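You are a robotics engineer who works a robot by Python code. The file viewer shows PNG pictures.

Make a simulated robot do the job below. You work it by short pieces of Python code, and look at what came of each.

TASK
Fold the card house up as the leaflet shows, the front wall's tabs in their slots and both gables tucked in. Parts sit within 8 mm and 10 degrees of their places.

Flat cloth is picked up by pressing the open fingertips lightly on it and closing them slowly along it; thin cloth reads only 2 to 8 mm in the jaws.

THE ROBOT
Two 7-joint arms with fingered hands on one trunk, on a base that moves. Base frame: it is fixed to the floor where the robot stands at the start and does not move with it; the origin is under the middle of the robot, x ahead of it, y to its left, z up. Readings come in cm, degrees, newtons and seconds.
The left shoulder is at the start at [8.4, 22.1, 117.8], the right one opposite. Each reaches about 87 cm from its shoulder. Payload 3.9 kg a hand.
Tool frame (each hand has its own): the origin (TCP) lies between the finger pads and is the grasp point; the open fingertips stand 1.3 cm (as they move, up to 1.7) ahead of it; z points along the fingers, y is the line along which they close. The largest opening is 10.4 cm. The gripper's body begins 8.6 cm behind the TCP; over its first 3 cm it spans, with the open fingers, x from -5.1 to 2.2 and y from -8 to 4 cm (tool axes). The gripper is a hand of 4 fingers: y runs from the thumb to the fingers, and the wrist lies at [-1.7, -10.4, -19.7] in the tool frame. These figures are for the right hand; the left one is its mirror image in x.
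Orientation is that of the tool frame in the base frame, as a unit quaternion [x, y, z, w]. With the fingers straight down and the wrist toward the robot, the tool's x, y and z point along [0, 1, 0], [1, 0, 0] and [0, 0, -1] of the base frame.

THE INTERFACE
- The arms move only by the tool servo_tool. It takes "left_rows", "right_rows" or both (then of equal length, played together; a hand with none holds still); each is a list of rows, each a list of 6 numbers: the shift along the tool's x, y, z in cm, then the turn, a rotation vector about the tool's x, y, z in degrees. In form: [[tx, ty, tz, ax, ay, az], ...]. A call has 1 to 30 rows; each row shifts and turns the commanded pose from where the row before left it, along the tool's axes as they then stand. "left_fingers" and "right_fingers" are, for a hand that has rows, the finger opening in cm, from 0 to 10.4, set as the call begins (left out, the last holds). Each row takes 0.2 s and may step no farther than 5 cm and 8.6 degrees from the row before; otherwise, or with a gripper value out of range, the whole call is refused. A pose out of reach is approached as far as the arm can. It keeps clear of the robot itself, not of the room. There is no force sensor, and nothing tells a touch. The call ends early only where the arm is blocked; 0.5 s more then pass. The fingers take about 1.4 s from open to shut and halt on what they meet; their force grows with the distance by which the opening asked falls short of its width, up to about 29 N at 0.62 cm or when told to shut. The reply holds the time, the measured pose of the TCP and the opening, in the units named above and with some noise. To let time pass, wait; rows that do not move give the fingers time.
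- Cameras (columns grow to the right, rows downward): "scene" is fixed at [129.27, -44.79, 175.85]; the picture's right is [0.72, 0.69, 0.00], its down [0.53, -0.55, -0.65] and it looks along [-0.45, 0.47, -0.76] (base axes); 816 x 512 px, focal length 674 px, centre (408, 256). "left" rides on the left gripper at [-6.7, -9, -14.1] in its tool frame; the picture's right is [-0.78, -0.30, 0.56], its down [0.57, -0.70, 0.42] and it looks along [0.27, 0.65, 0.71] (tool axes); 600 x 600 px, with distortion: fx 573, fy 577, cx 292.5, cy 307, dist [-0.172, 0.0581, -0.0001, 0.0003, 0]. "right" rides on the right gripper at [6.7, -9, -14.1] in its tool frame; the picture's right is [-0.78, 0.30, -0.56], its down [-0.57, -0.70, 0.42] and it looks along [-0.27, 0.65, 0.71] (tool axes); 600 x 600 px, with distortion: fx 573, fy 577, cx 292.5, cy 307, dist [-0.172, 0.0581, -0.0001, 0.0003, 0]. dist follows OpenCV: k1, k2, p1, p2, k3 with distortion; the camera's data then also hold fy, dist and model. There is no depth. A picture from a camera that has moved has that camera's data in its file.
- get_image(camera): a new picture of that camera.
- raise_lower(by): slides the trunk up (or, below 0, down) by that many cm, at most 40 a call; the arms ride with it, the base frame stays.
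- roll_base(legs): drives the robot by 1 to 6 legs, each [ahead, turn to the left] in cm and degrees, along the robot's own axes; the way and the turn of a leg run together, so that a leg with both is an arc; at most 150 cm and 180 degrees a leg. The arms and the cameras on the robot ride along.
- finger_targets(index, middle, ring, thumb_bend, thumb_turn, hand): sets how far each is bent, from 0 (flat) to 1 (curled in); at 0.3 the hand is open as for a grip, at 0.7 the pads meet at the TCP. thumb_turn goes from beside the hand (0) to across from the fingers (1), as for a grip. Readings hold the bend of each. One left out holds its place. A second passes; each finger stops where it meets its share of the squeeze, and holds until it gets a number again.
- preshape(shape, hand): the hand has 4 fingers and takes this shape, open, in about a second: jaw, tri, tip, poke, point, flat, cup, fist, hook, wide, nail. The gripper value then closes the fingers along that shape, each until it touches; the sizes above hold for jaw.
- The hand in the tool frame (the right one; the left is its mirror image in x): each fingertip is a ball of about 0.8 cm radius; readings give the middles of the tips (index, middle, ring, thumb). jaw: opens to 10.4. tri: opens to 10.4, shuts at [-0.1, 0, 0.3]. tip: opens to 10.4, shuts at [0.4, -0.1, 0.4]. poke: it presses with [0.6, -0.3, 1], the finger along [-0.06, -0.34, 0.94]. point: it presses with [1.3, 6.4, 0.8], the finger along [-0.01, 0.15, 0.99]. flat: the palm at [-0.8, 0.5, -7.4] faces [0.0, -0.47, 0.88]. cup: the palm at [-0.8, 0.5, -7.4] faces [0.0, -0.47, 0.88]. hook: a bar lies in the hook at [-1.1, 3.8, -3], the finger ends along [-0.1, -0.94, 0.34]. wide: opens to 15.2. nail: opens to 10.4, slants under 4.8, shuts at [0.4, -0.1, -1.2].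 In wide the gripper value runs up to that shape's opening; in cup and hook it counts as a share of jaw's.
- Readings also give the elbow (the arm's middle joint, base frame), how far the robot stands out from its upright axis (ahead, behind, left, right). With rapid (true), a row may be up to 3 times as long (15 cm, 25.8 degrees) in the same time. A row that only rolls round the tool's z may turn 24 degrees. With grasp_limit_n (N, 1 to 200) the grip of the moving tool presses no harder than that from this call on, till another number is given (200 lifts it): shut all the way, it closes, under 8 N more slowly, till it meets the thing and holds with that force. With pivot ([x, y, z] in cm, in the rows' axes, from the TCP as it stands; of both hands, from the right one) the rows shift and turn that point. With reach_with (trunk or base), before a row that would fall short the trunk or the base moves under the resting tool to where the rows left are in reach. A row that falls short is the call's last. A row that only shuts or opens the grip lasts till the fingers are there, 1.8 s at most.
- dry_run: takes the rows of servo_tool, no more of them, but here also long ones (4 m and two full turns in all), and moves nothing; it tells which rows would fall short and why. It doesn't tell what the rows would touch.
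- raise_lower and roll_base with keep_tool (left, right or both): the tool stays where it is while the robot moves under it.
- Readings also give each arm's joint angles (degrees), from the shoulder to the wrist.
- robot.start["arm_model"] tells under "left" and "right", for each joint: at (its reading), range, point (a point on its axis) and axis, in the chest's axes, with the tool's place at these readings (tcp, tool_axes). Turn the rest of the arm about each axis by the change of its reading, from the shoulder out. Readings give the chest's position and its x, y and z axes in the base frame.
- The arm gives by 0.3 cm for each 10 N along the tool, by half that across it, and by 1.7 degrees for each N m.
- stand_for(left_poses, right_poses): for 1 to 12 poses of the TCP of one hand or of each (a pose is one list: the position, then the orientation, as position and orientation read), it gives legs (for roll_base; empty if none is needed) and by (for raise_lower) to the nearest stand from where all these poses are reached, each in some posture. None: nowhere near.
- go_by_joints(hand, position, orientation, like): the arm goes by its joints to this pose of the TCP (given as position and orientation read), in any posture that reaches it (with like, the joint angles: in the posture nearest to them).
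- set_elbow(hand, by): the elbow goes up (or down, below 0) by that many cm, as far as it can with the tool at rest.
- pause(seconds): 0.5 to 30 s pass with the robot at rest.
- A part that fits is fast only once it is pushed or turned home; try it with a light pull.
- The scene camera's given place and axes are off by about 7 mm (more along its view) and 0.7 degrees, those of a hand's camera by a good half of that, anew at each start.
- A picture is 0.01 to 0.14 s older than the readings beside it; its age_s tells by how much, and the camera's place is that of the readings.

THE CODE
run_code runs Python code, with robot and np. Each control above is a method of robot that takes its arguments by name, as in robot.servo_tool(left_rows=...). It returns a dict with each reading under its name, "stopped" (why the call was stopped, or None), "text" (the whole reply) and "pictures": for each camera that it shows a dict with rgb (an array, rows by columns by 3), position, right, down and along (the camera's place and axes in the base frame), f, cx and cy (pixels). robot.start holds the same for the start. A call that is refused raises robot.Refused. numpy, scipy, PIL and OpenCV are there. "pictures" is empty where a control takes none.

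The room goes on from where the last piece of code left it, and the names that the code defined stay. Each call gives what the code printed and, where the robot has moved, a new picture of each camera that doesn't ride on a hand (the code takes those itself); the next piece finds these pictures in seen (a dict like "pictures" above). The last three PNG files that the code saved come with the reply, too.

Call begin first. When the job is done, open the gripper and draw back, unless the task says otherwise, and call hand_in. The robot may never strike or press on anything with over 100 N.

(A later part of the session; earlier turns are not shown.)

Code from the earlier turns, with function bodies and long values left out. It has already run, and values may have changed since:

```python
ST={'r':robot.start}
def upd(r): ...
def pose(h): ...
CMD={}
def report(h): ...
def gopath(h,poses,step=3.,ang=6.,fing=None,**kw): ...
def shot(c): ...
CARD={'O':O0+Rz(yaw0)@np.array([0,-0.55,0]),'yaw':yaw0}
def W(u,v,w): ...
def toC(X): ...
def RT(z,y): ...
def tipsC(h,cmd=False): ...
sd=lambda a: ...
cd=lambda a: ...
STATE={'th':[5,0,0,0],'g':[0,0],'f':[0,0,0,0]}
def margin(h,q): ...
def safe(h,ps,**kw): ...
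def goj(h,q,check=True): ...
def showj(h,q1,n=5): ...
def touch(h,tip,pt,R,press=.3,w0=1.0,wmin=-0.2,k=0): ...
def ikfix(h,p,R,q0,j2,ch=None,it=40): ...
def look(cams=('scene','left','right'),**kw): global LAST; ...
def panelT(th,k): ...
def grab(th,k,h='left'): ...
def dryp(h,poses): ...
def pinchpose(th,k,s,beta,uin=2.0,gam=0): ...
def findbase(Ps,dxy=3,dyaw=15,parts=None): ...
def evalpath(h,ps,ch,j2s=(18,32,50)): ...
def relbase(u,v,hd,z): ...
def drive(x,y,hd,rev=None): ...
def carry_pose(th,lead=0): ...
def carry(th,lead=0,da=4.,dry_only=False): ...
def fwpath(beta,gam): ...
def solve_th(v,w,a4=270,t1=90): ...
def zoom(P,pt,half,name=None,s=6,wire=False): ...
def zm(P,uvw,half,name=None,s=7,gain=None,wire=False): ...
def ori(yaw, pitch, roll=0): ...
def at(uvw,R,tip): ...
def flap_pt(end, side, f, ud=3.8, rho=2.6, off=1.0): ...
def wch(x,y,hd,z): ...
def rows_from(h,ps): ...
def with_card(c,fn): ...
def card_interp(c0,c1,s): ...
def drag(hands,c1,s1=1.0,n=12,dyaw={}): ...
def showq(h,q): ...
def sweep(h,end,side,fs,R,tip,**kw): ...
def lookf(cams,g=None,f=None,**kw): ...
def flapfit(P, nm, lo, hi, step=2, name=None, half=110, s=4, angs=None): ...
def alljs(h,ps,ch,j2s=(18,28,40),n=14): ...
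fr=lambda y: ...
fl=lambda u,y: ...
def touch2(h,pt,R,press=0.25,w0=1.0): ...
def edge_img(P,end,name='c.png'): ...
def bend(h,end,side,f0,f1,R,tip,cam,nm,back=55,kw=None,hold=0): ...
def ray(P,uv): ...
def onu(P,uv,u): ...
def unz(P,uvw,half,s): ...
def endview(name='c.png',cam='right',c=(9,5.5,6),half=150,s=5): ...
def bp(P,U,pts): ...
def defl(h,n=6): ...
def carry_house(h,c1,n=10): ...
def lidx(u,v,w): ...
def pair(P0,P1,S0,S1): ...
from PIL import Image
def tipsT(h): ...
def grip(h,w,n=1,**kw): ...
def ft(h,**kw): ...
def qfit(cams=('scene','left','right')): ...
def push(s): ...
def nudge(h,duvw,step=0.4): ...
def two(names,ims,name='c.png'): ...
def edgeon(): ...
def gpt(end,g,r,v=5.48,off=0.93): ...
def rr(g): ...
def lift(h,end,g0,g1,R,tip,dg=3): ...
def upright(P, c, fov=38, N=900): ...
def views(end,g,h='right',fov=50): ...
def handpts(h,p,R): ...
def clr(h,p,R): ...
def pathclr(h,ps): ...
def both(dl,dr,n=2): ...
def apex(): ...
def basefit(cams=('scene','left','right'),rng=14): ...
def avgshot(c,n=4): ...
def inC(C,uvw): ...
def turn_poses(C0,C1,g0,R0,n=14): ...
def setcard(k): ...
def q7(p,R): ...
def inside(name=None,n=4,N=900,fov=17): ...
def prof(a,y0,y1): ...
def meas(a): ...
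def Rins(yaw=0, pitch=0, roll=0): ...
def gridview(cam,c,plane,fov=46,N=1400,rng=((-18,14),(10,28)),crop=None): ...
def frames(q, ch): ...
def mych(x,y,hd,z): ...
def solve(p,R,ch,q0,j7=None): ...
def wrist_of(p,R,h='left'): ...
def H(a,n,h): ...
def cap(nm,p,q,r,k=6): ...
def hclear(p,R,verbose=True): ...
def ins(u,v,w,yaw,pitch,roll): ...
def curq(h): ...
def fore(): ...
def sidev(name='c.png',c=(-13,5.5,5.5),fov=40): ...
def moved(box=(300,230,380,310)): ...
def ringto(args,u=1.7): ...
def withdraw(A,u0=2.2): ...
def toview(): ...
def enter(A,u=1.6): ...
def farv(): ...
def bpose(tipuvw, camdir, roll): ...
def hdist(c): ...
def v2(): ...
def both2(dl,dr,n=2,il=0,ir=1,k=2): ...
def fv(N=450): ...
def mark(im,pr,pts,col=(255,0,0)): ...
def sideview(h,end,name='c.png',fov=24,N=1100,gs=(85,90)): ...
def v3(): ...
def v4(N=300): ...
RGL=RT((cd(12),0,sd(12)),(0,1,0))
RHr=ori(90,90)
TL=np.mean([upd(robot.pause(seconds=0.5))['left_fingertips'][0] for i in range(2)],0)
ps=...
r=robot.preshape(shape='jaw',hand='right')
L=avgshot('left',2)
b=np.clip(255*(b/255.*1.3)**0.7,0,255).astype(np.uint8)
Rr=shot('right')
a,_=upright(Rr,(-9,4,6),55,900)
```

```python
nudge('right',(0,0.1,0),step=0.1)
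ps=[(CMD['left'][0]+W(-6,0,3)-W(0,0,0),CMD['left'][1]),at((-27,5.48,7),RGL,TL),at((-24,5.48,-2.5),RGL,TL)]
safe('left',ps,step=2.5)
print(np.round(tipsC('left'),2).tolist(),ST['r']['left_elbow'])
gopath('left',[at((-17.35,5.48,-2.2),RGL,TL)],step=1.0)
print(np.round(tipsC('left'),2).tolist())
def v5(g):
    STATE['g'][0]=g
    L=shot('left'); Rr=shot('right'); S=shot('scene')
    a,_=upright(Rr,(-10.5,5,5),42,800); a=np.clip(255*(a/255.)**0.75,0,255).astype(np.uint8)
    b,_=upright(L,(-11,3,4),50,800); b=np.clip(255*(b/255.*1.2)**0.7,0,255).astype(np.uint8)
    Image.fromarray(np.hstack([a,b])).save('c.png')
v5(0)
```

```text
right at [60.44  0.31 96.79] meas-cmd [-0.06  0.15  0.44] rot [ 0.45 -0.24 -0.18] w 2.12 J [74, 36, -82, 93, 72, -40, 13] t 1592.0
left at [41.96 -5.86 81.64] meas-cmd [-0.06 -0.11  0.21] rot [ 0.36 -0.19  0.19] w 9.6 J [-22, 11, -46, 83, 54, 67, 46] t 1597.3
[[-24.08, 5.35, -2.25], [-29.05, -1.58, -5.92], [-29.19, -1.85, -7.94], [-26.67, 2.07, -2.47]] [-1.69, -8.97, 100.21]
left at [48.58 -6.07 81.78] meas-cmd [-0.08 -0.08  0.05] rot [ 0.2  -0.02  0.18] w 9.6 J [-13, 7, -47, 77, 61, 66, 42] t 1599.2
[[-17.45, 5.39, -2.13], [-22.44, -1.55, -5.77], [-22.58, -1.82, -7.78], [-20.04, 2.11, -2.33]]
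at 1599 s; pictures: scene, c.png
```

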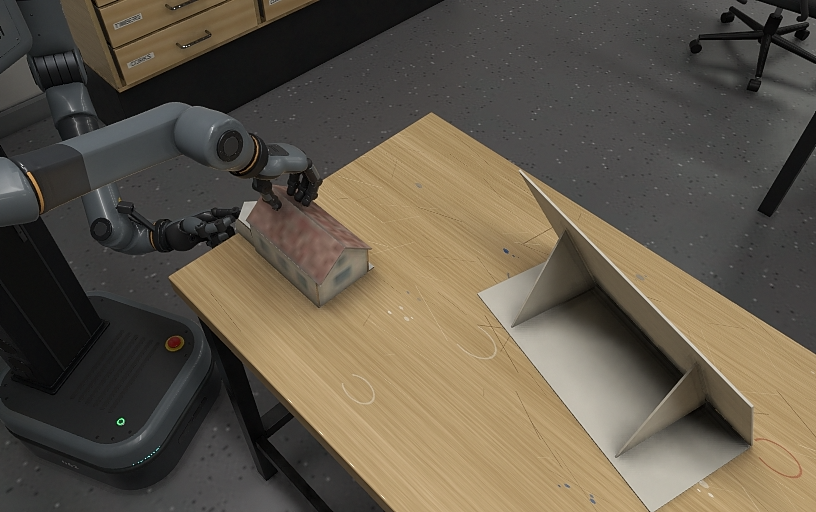

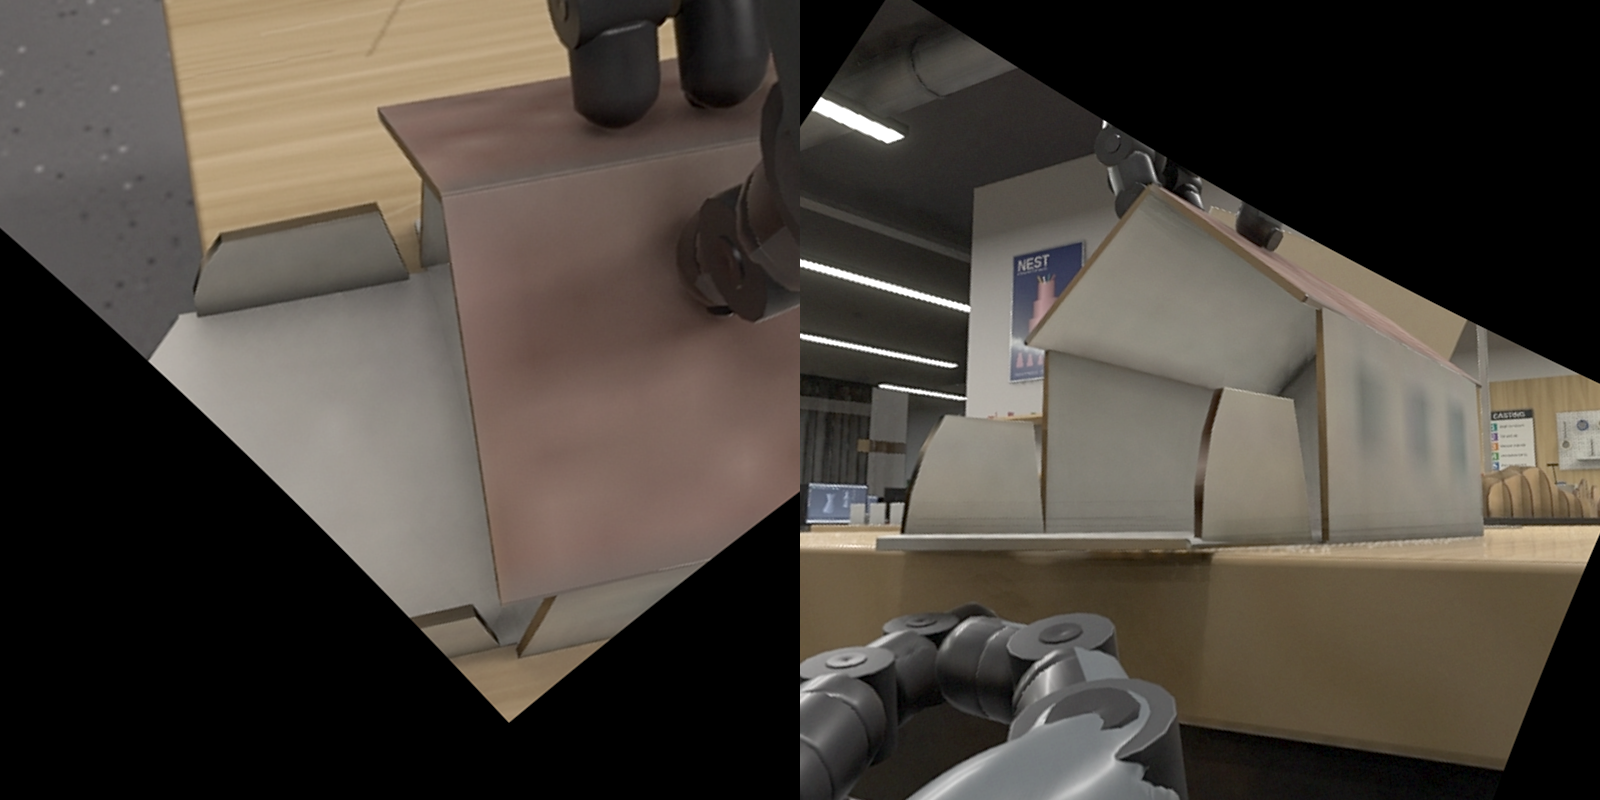

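```python
gopath('left',[at(gpt('N',0,rr(0)),RGL,TL)],step=0.4)
lift('left','N',0,25,RGL,TL,dg=2.5)
v5(25)
```

```text
left at [48.58 -6.09 82.93] meas-cmd [-0.08 -0.1   0.05] rot [ 0.29 -0.02  0.1 ] w 9.6 J [-14, 8, -46, 81, 61, 65, 40] t 1600.3
left at [49.2  -6.04 86.61] meas-cmd [-0.21 -0.02  0.07] rot [-0.05 -0.02  0.23] w 9.6 J [-16, 11, -47, 91, 66, 62, 33] t 1602.7
tip [-16.82   5.28   2.56] g from tip 24.1 r 8.70
at 1603 s; pictures: scene, c.png
```

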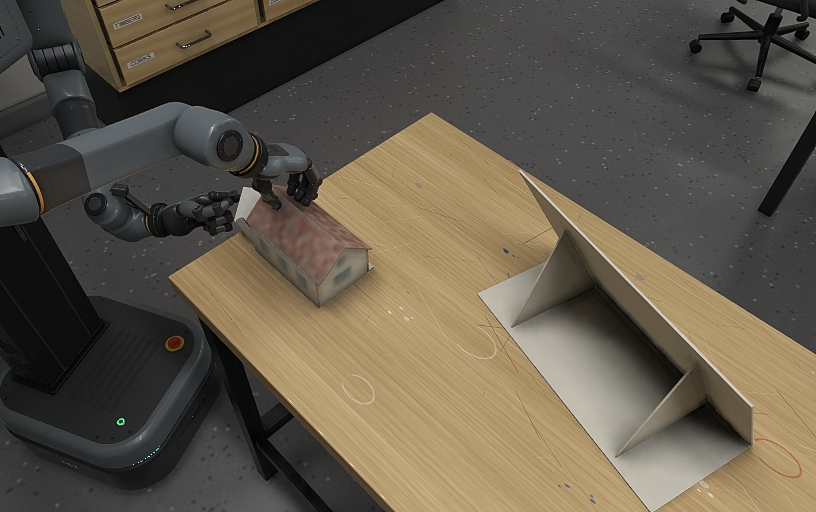

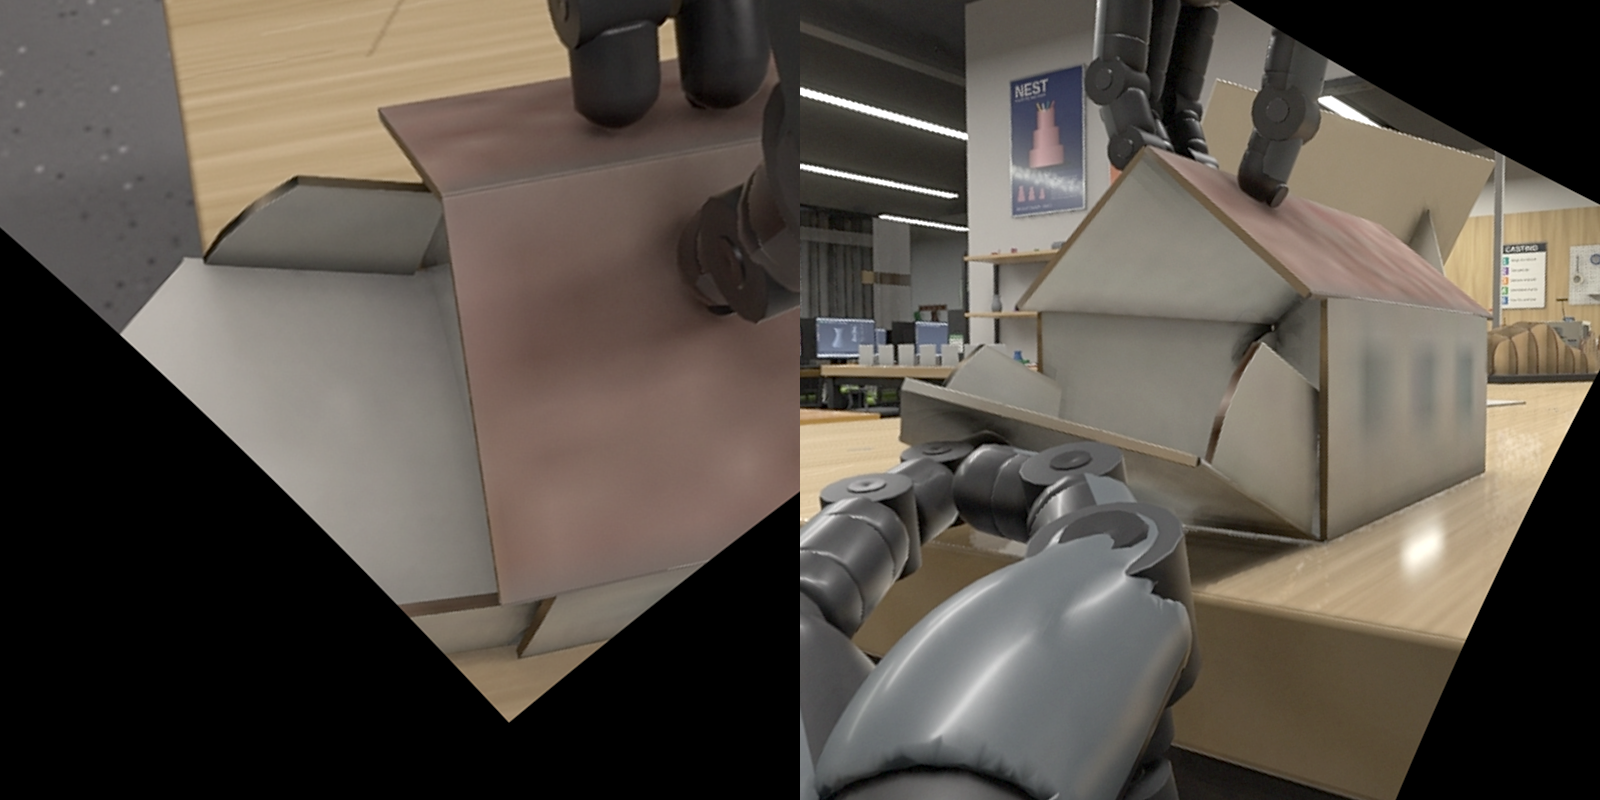

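```python
lift('left','N',25,55,RGL,TL,dg=2.5)
print(np.round(tipsC('left'),2).tolist())
v5(55)
```

```text
left at [51.8  -6.11 89.96] meas-cmd [-0.29  0.01  0.09] rot [ 0.02 -0.02  0.32] w 0.0 J [-13, 12, -47, 97, 72, 60, 26] t 1605.6
tip [-14.29   5.56   5.88] g from tip 52.7 r 8.30
[[-14.29, 5.56, 5.88], [-19.22, -1.49, 2.42], [-19.36, -1.77, 0.4], [-16.83, 2.18, 5.84]]
at 1606 s; pictures: scene, c.png
```

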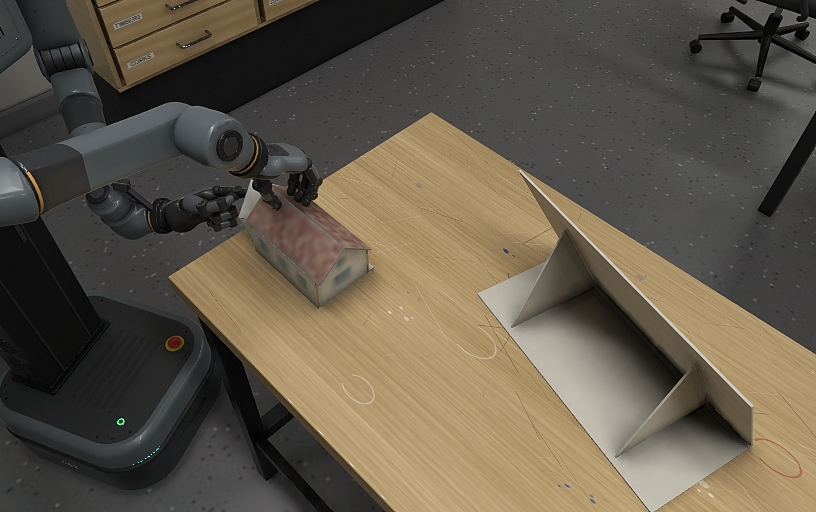

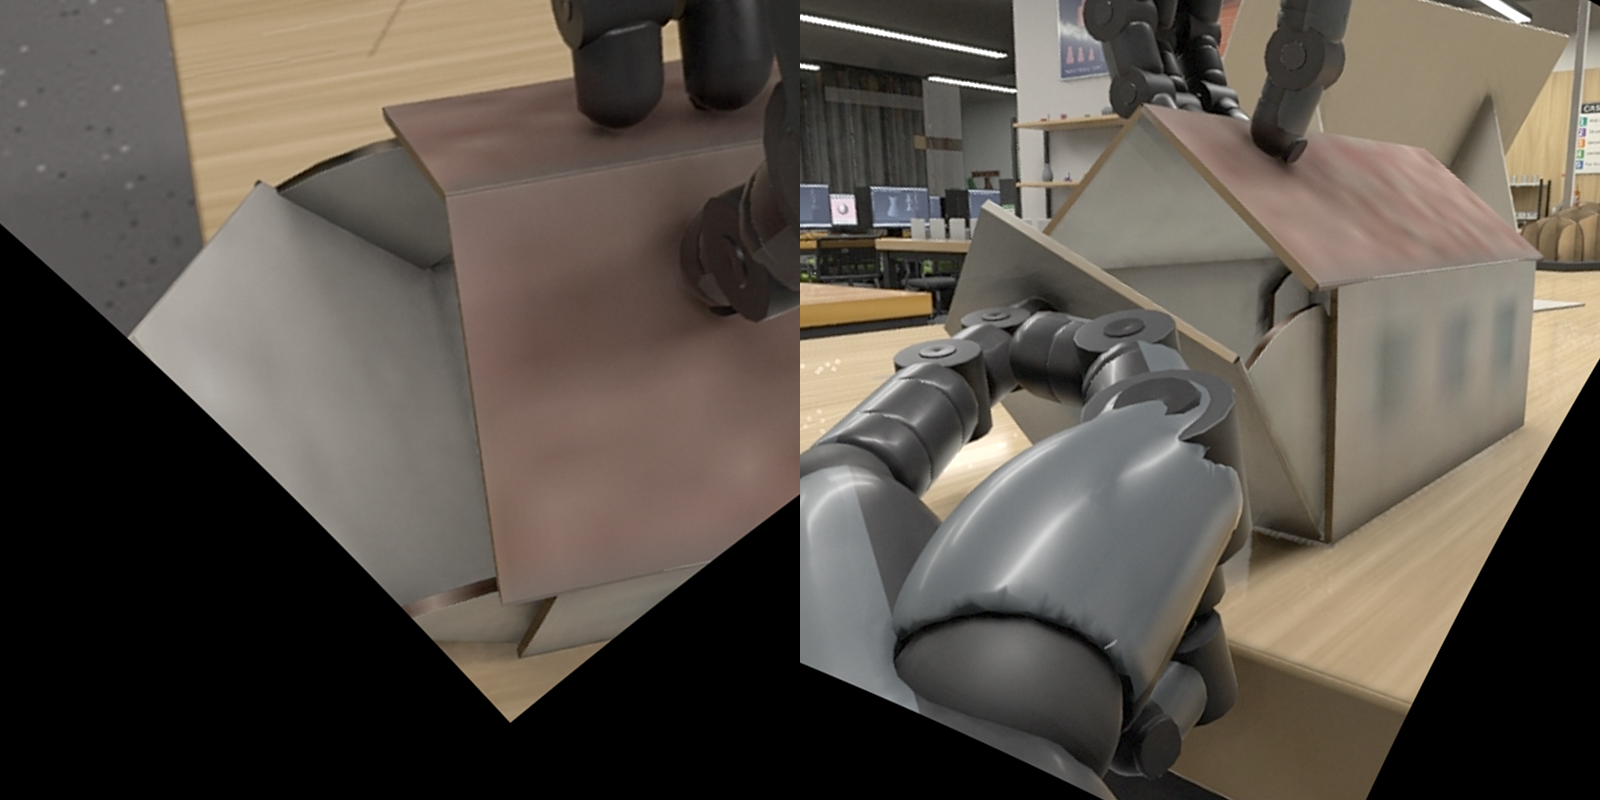

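```python
ft('left',thumb_bend=0.2)
lift('left','N',55,72,RGL,TL,dg=2)
v5(72); I1=np.array(Image.open('c.png'))
lift('left','N',72,82,RGL,TL,dg=1.5)
print(np.round(tipsC('left'),2).tolist()); report('right')
v5(82); I2=np.array(Image.open('c.png'))
Image.fromarray(np.vstack([I1,I2])).save('c.png')
```

```text
[0.29, 1.0, 1.0, 0.26, 0.87] [[-14.3, 5.57, 5.82], [-19.11, -1.52, 2.32], [-19.25, -1.8, 0.31], [-14.34, -7.65, 6.16]]
left at [53.81 -6.37 91.09] meas-cmd [-0.35 -0.18  0.14] rot [ 0.08 -0.18  0.57] w 11.89 J [-9, 13, -48, 97, 76, 62, 22] t 1609.6
tip [-12.4    5.39   7.05] g from tip 68.3 r 8.14
left at [55.21 -6.3  91.43] meas-cmd [-0.26 -0.06  0.15] rot [ 0.24 -0.02  0.59] w 11.83 J [-8, 11, -48, 96, 77, 61, 22] t 1611.3
tip [-11.     5.51   7.41] g from tip 78.7 r 7.92
[[-11.0, 5.51, 7.41], [-15.8, -1.57, 3.88], [-15.94, -1.85, 1.87], [-11.06, -7.9, 7.56]]
right at [60.58  0.18 96.86] meas-cmd [0.08 0.02 0.51] rot [ 0.34 -0.24 -0.07] w 2.02 J [74, 36, -82, 93, 72, -40, 13] t 1611.3
at 1611 s; pictures: scene, c.png
```

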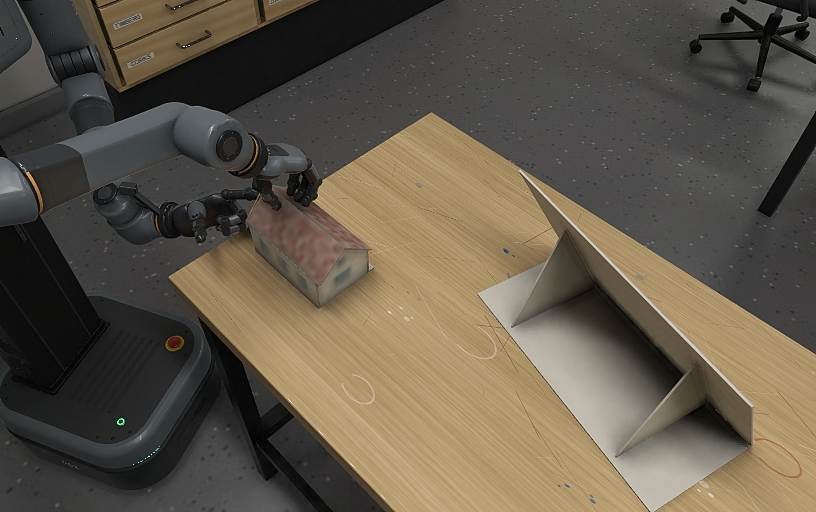

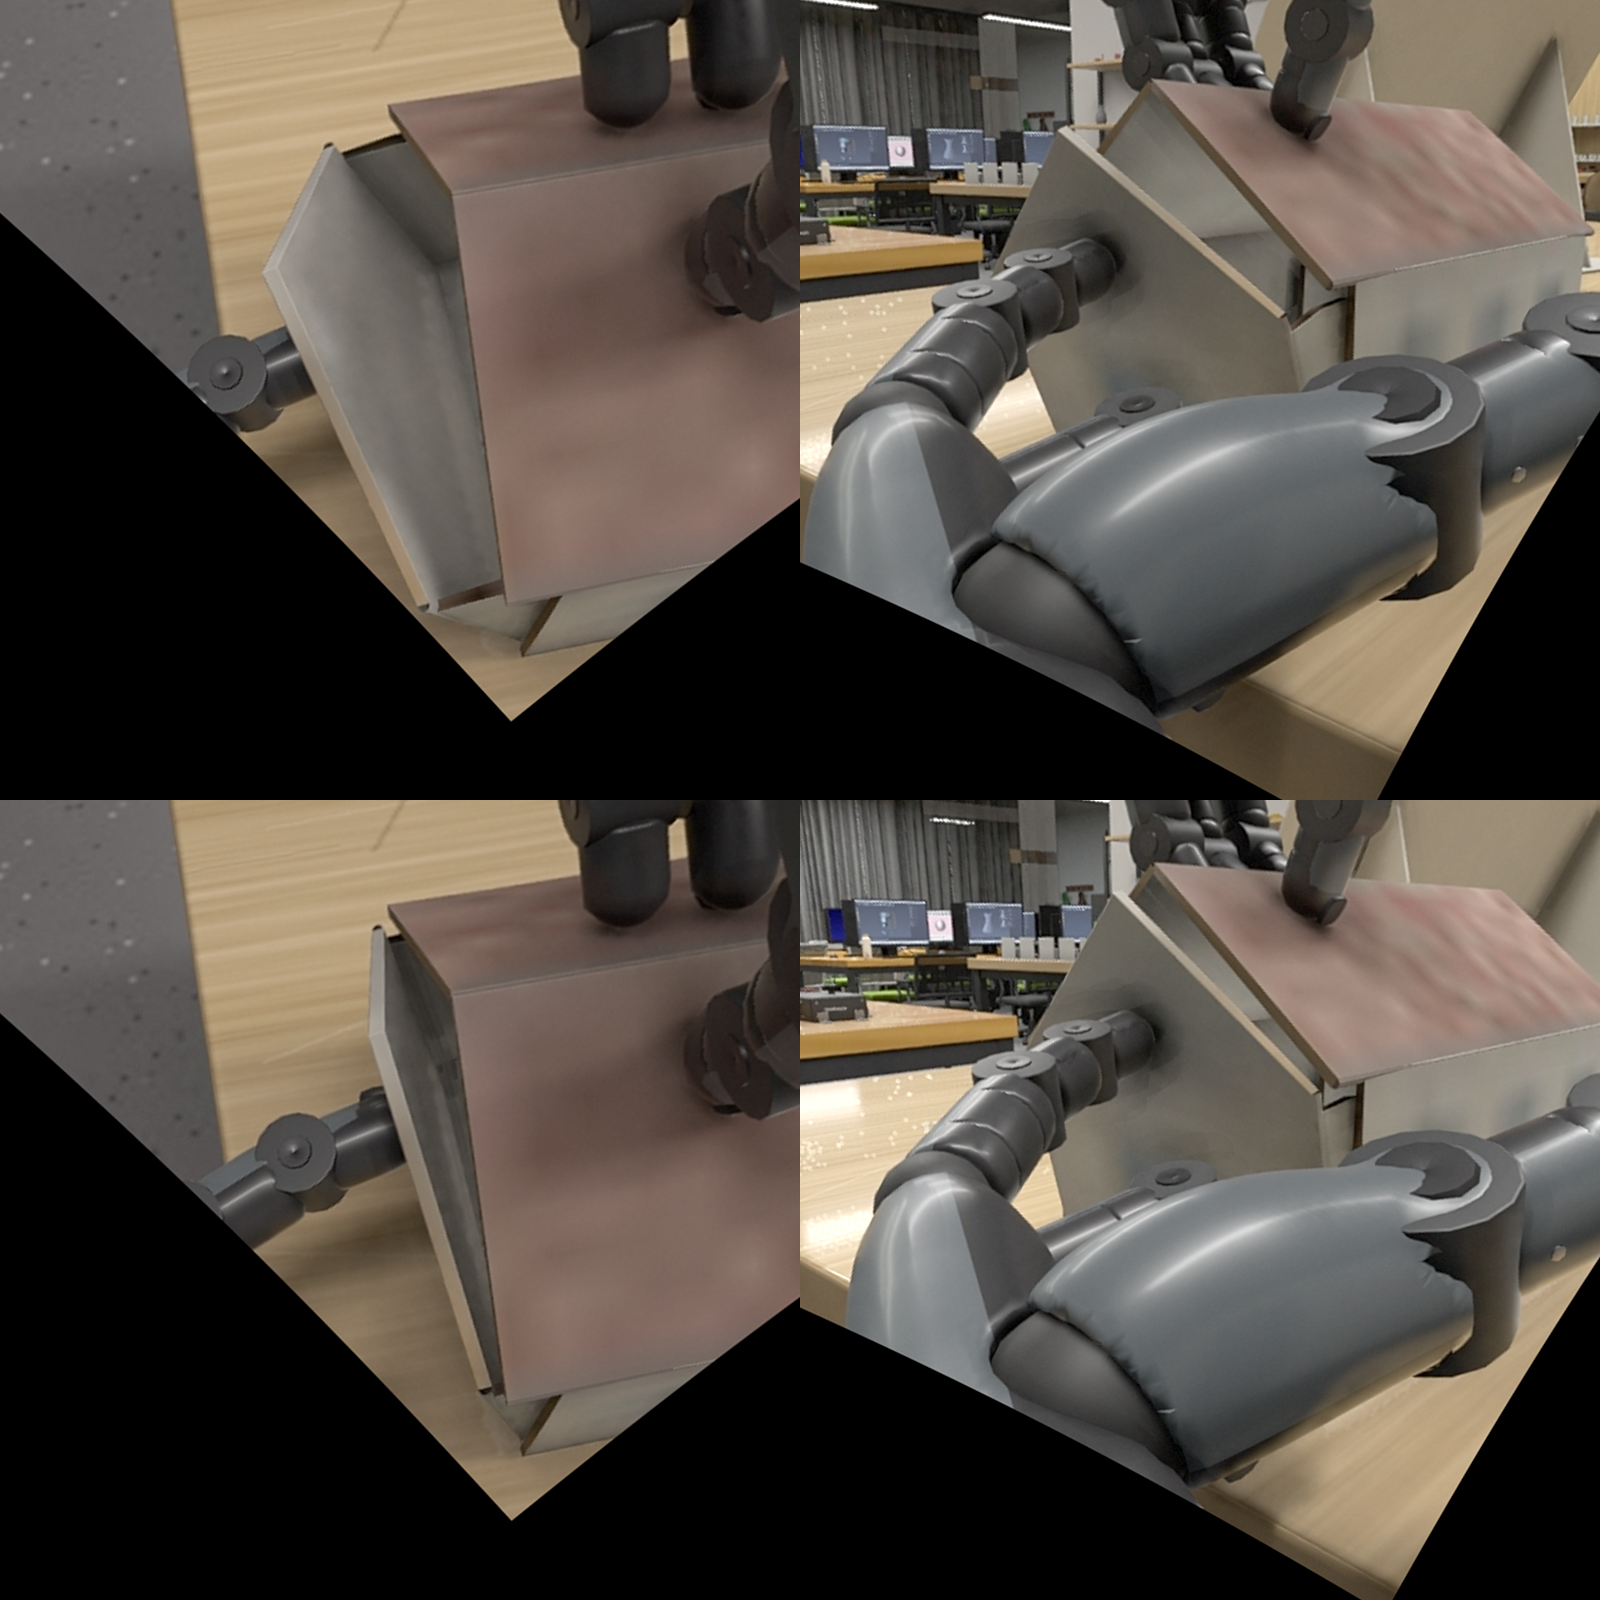

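```python
lift('left','N',82,85,RGL,TL,dg=1)
report('left')
upd(robot.pause(seconds=30)); report('left'); print(np.round(tipsC('left')[0],2))
v5(82); I1=np.array(Image.open('c.png'))
lift('left','N',85,58,RGL,TL,dg=3)
upd(robot.pause(seconds=1)); report('left')
v5(65); I2=np.array(Image.open('c.png'))
Image.fromarray(np.vstack([I1,I2])).save('c.png')
```

```text
left at [55.68 -6.23 91.46] meas-cmd [-0.19  0.03  0.13] rot [ 0.22 -0.02  0.75] w 11.8 J [-6, 12, -48, 95, 78, 61, 21] t 1612.2
tip [-10.52   5.52   7.42] g from tip 82.2 r 7.79
left at [55.68 -6.23 91.46] meas-cmd [-0.19  0.03  0.13] rot [ 0.22 -0.02  0.75] w 11.8 J [-6, 12, -48, 95, 78, 61, 21] t 1612.2
left at [55.72 -6.21 91.42] meas-cmd [-0.15  0.05  0.09] rot [ 0.28 -0.02  0.26] w 11.78 J [-6, 12, -48, 95, 78, 61, 21] t 1642.2
[-10.42   5.54   7.38]
left at [52.27 -6.17 90.2 ] meas-cmd [-0.16 -0.04  0.09] rot [0.28 0.14 0.26] w 11.58 J [-10, 16, -50, 98, 77, 64, 24] t 1644.5
tip [-13.86   5.24   6.3 ] g from tip 56.8 r 8.33
left at [52.28 -6.17 90.21] meas-cmd [-0.15 -0.04  0.1 ] rot [0.28 0.14 0.26] w 11.58 J [-10, 16, -50, 98, 77, 64, 24] t 1645.5
at 1645 s; pictures: scene, c.png
```

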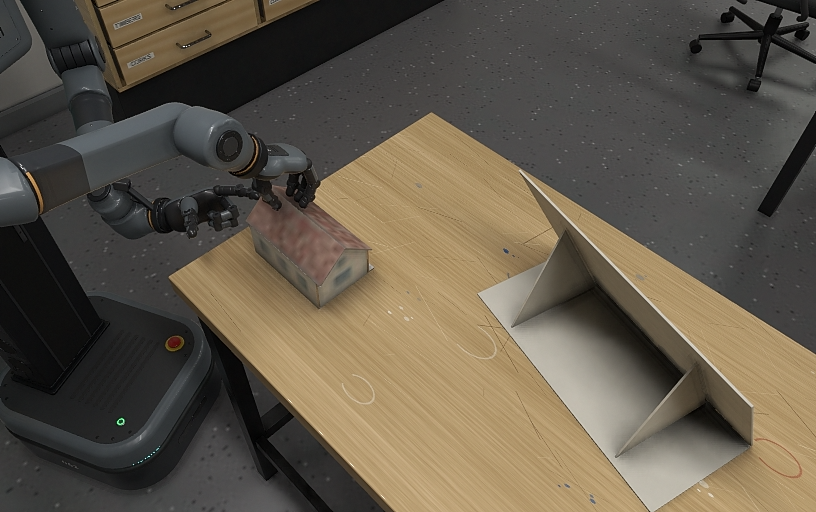

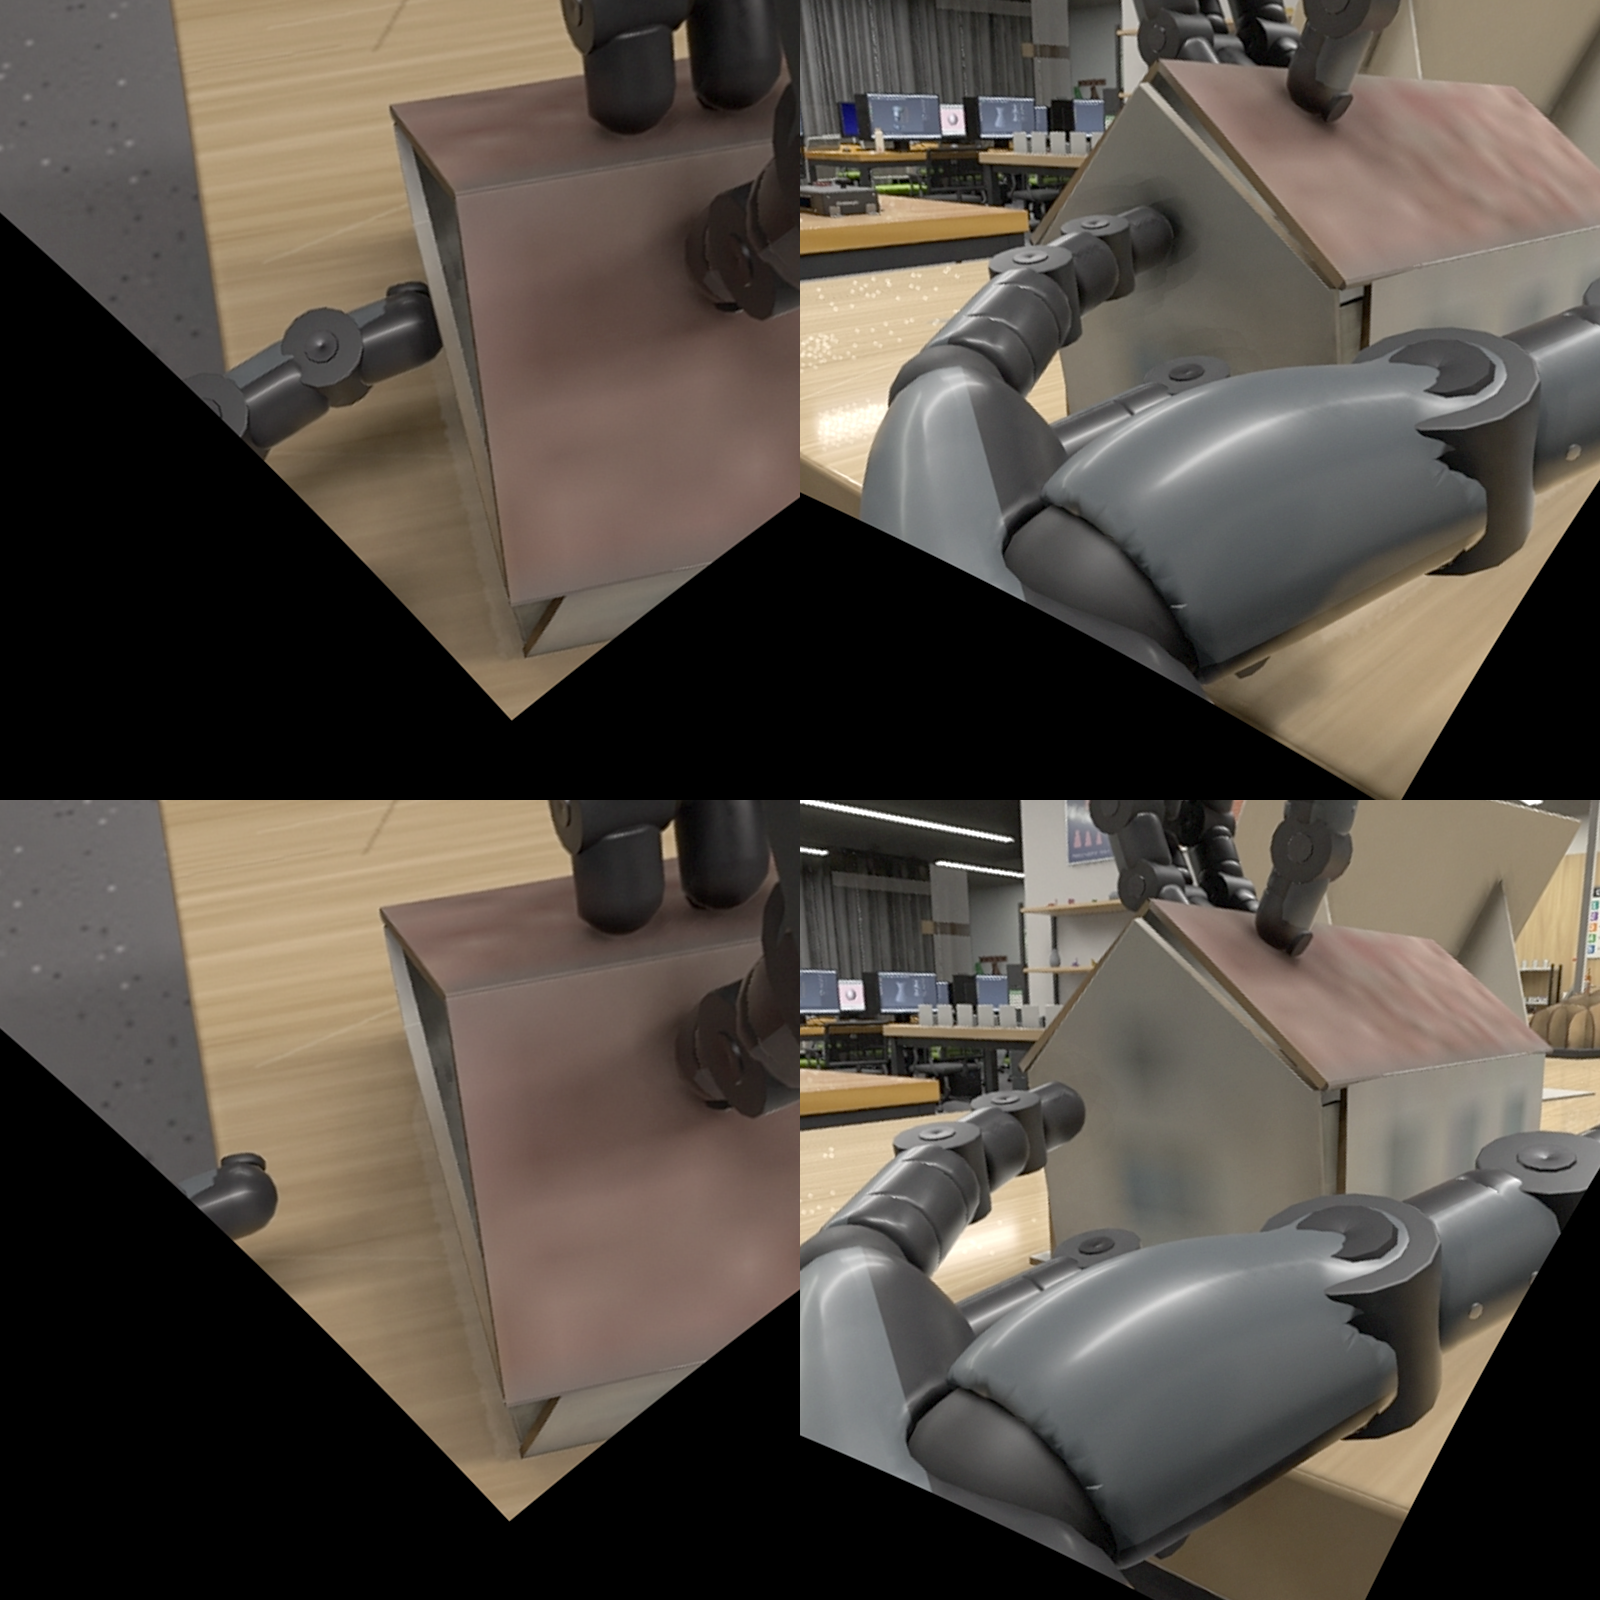

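```python
nudge('right',(0,0,-0.1),step=0.1)
gopath('left',[at((-12.5,5.55,9.15),RGL,TL)],step=1.0)
gopath('left',[at((-10.9,5.55,9.15),RGL,TL)],step=0.4)
def v6(N=360):
    L=avgshot('left',2); Rr=avgshot('right',2)
    a,_=upright(Rr,(-9.0,0.3,5),15,N); a=np.clip(255*(a/255.*1.1)**0.7,0,255).astype(np.uint8)
    b,_=upright(Rr,(-9.7,5.5,9.5),26,N); b=np.clip(255*(b/255.*1.1)**0.7,0,255).astype(np.uint8)
    c,_=upright(L,(-9.2,2.5,8),28,N); c=np.clip(255*(c/255.*1.3)**0.7,0,255).astype(np.uint8)
    return np.vstack([a,b,c])
both2((0,0,0),(0,0,0)); ims=[v6()]
for i in range(4):
    both2((0.2,0,0),(0,0,0)); ims.append(v6())
Image.fromarray(np.hstack(ims)).save('c.png')
```

```text
right at [60.57  0.23 96.84] meas-cmd [0.07 0.07 0.59] rot [ 0.34 -0.24  0.05] w 2.09 J [74, 36, -82, 93, 72, -40, 13] t 1645.9
left at [53.48 -6.18 93.25] meas-cmd [-0.03 -0.08  0.17] rot [0.28 0.14 0.26] w 11.58 J [-10, 15, -48, 103, 79, 61, 19] t 1647.7
left at [55.04 -6.27 93.15] meas-cmd [-0.07 -0.11  0.07] rot [ 0.2  -0.02  0.18] w 11.58 J [-8, 13, -48, 100, 79, 60, 18] t 1648.8
L [-11.12   5.25   9.23] R [-4.31  7.58 11.15] span 6.80 dL [-0.1  -0.11  0.05] dR [0.07 0.09 0.58] tipsT [-1.41  6.09 -0.05 -1.11  1.72  0.4 ]
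L [-10.86   5.27   9.22] R [-4.32  7.58 11.15] span 6.54 dL [-0.04 -0.08  0.04] dR [0.06 0.08 0.58] tipsT [-1.41  6.09 -0.05 -1.11  1.72  0.4 ]
L [-10.76   5.33   9.19] R [-4.33  7.59 11.15] span 6.43 dL [-0.12 -0.02  0.03] dR [0.06 0.08 0.58] tipsT [-1.41  6.09 -0.05 -1.11  1.72  0.4 ]
L [-10.37   5.36   9.22] R [-4.32  7.59 11.15] span 6.05 dL [-0.13 -0.09  0.16] dR [0.06 0.08 0.58] tipsT [-1.26  6.19  0.12 -1.11  1.72  0.4 ]
L [-10.29   5.37   9.1 ] R [-4.33  7.53 11.04] span 5.97 dL [-0.25 -0.08  0.03] dR [0.06 0.02 0.47] tipsT [-1.26  6.19  0.12 -1.11  1.72  0.4 ]
at 1657 s; pictures: scene, c.png
```

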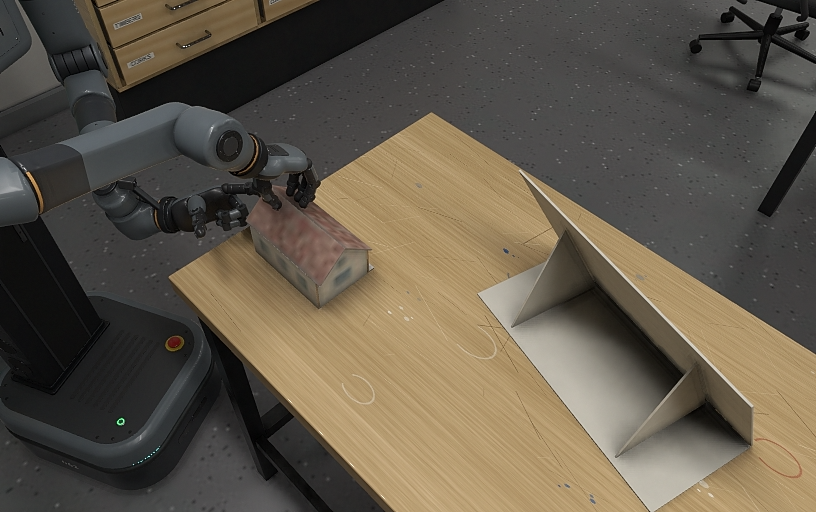

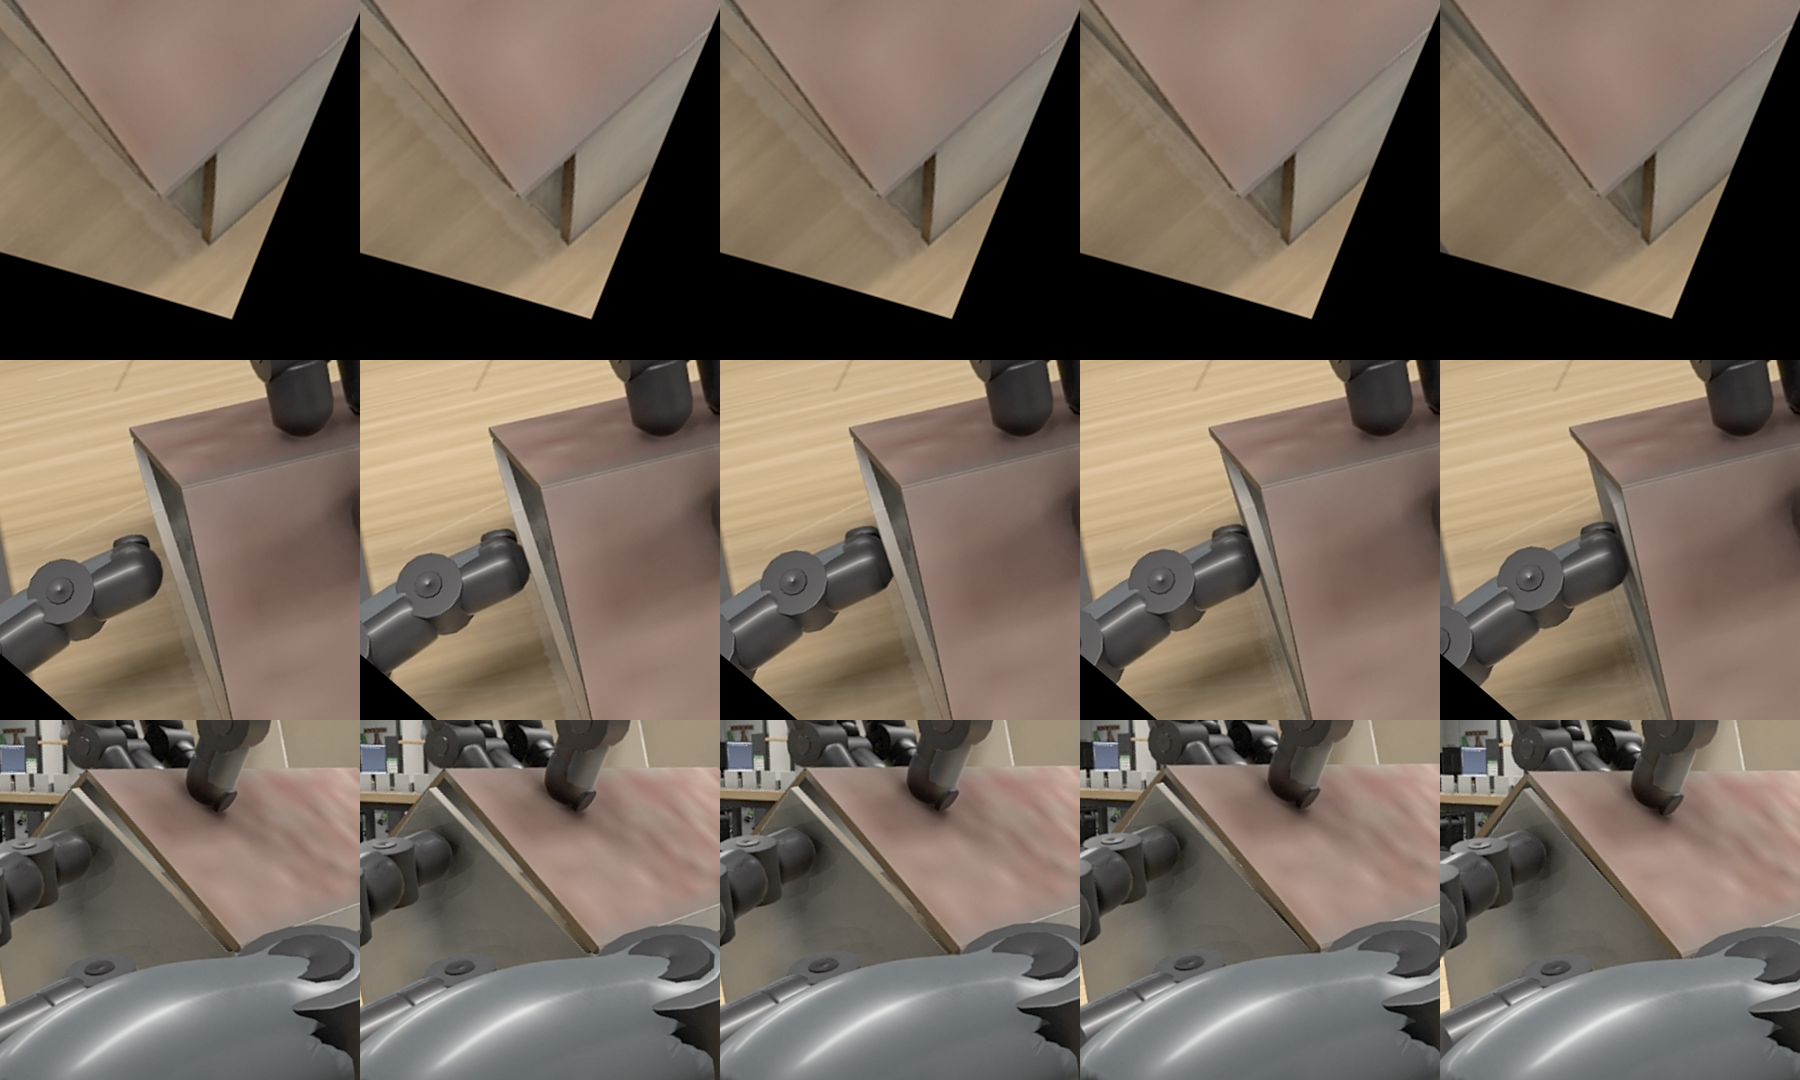

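```python
ims=[]
for i in range(5):
    both2((0.13,0,0),(0,0,0)); ims.append(v6())
report('left')
Image.fromarray(np.hstack(ims)).save('c.png')
```

```text
L [-10.13   5.35   9.19] R [-4.33  7.53 11.04] span 5.80 dL [-0.21 -0.1   0.13] dR [0.06 0.02 0.47] tipsT [-1.26  6.19  0.12 -1.11  1.72  0.4 ]
L [-9.93  5.19  9.16] R [-4.32  7.52 11.03] span 5.61 dL [-0.14 -0.27  0.1 ] dR [0.06 0.02 0.47] tipsT [-1.26  6.19  0.12 -1.11  1.72  0.4 ]
L [-9.78  5.34  9.2 ] R [-4.33  7.53 11.04] span 5.46 dL [-0.14 -0.11  0.14] dR [0.06 0.02 0.47] tipsT [-1.26  6.19  0.12 -1.11  1.72  0.4 ]
L [-9.92  5.39  9.24] R [-4.33  7.53 11.04] span 5.59 dL [-0.4  -0.07  0.17] dR [0.06 0.02 0.47] tipsT [-1.26  6.19  0.12 -1.11  1.72  0.4 ]
L [-9.55  5.31  9.29] R [-4.33  7.53 11.04] span 5.22 dL [-0.15 -0.14  0.22] dR [0.06 0.02 0.47] tipsT [-1.26  6.19  0.12 -1.11  1.72  0.4 ]
left at [56.41 -6.35 93.3 ] meas-cmd [-0.15 -0.14  0.22] rot [ 0.33 -0.02  0.51] w 11.62 J [-6, 12, -47, 98, 80, 60, 18] t 1665.5
at 1666 s; pictures: scene, c.png
```

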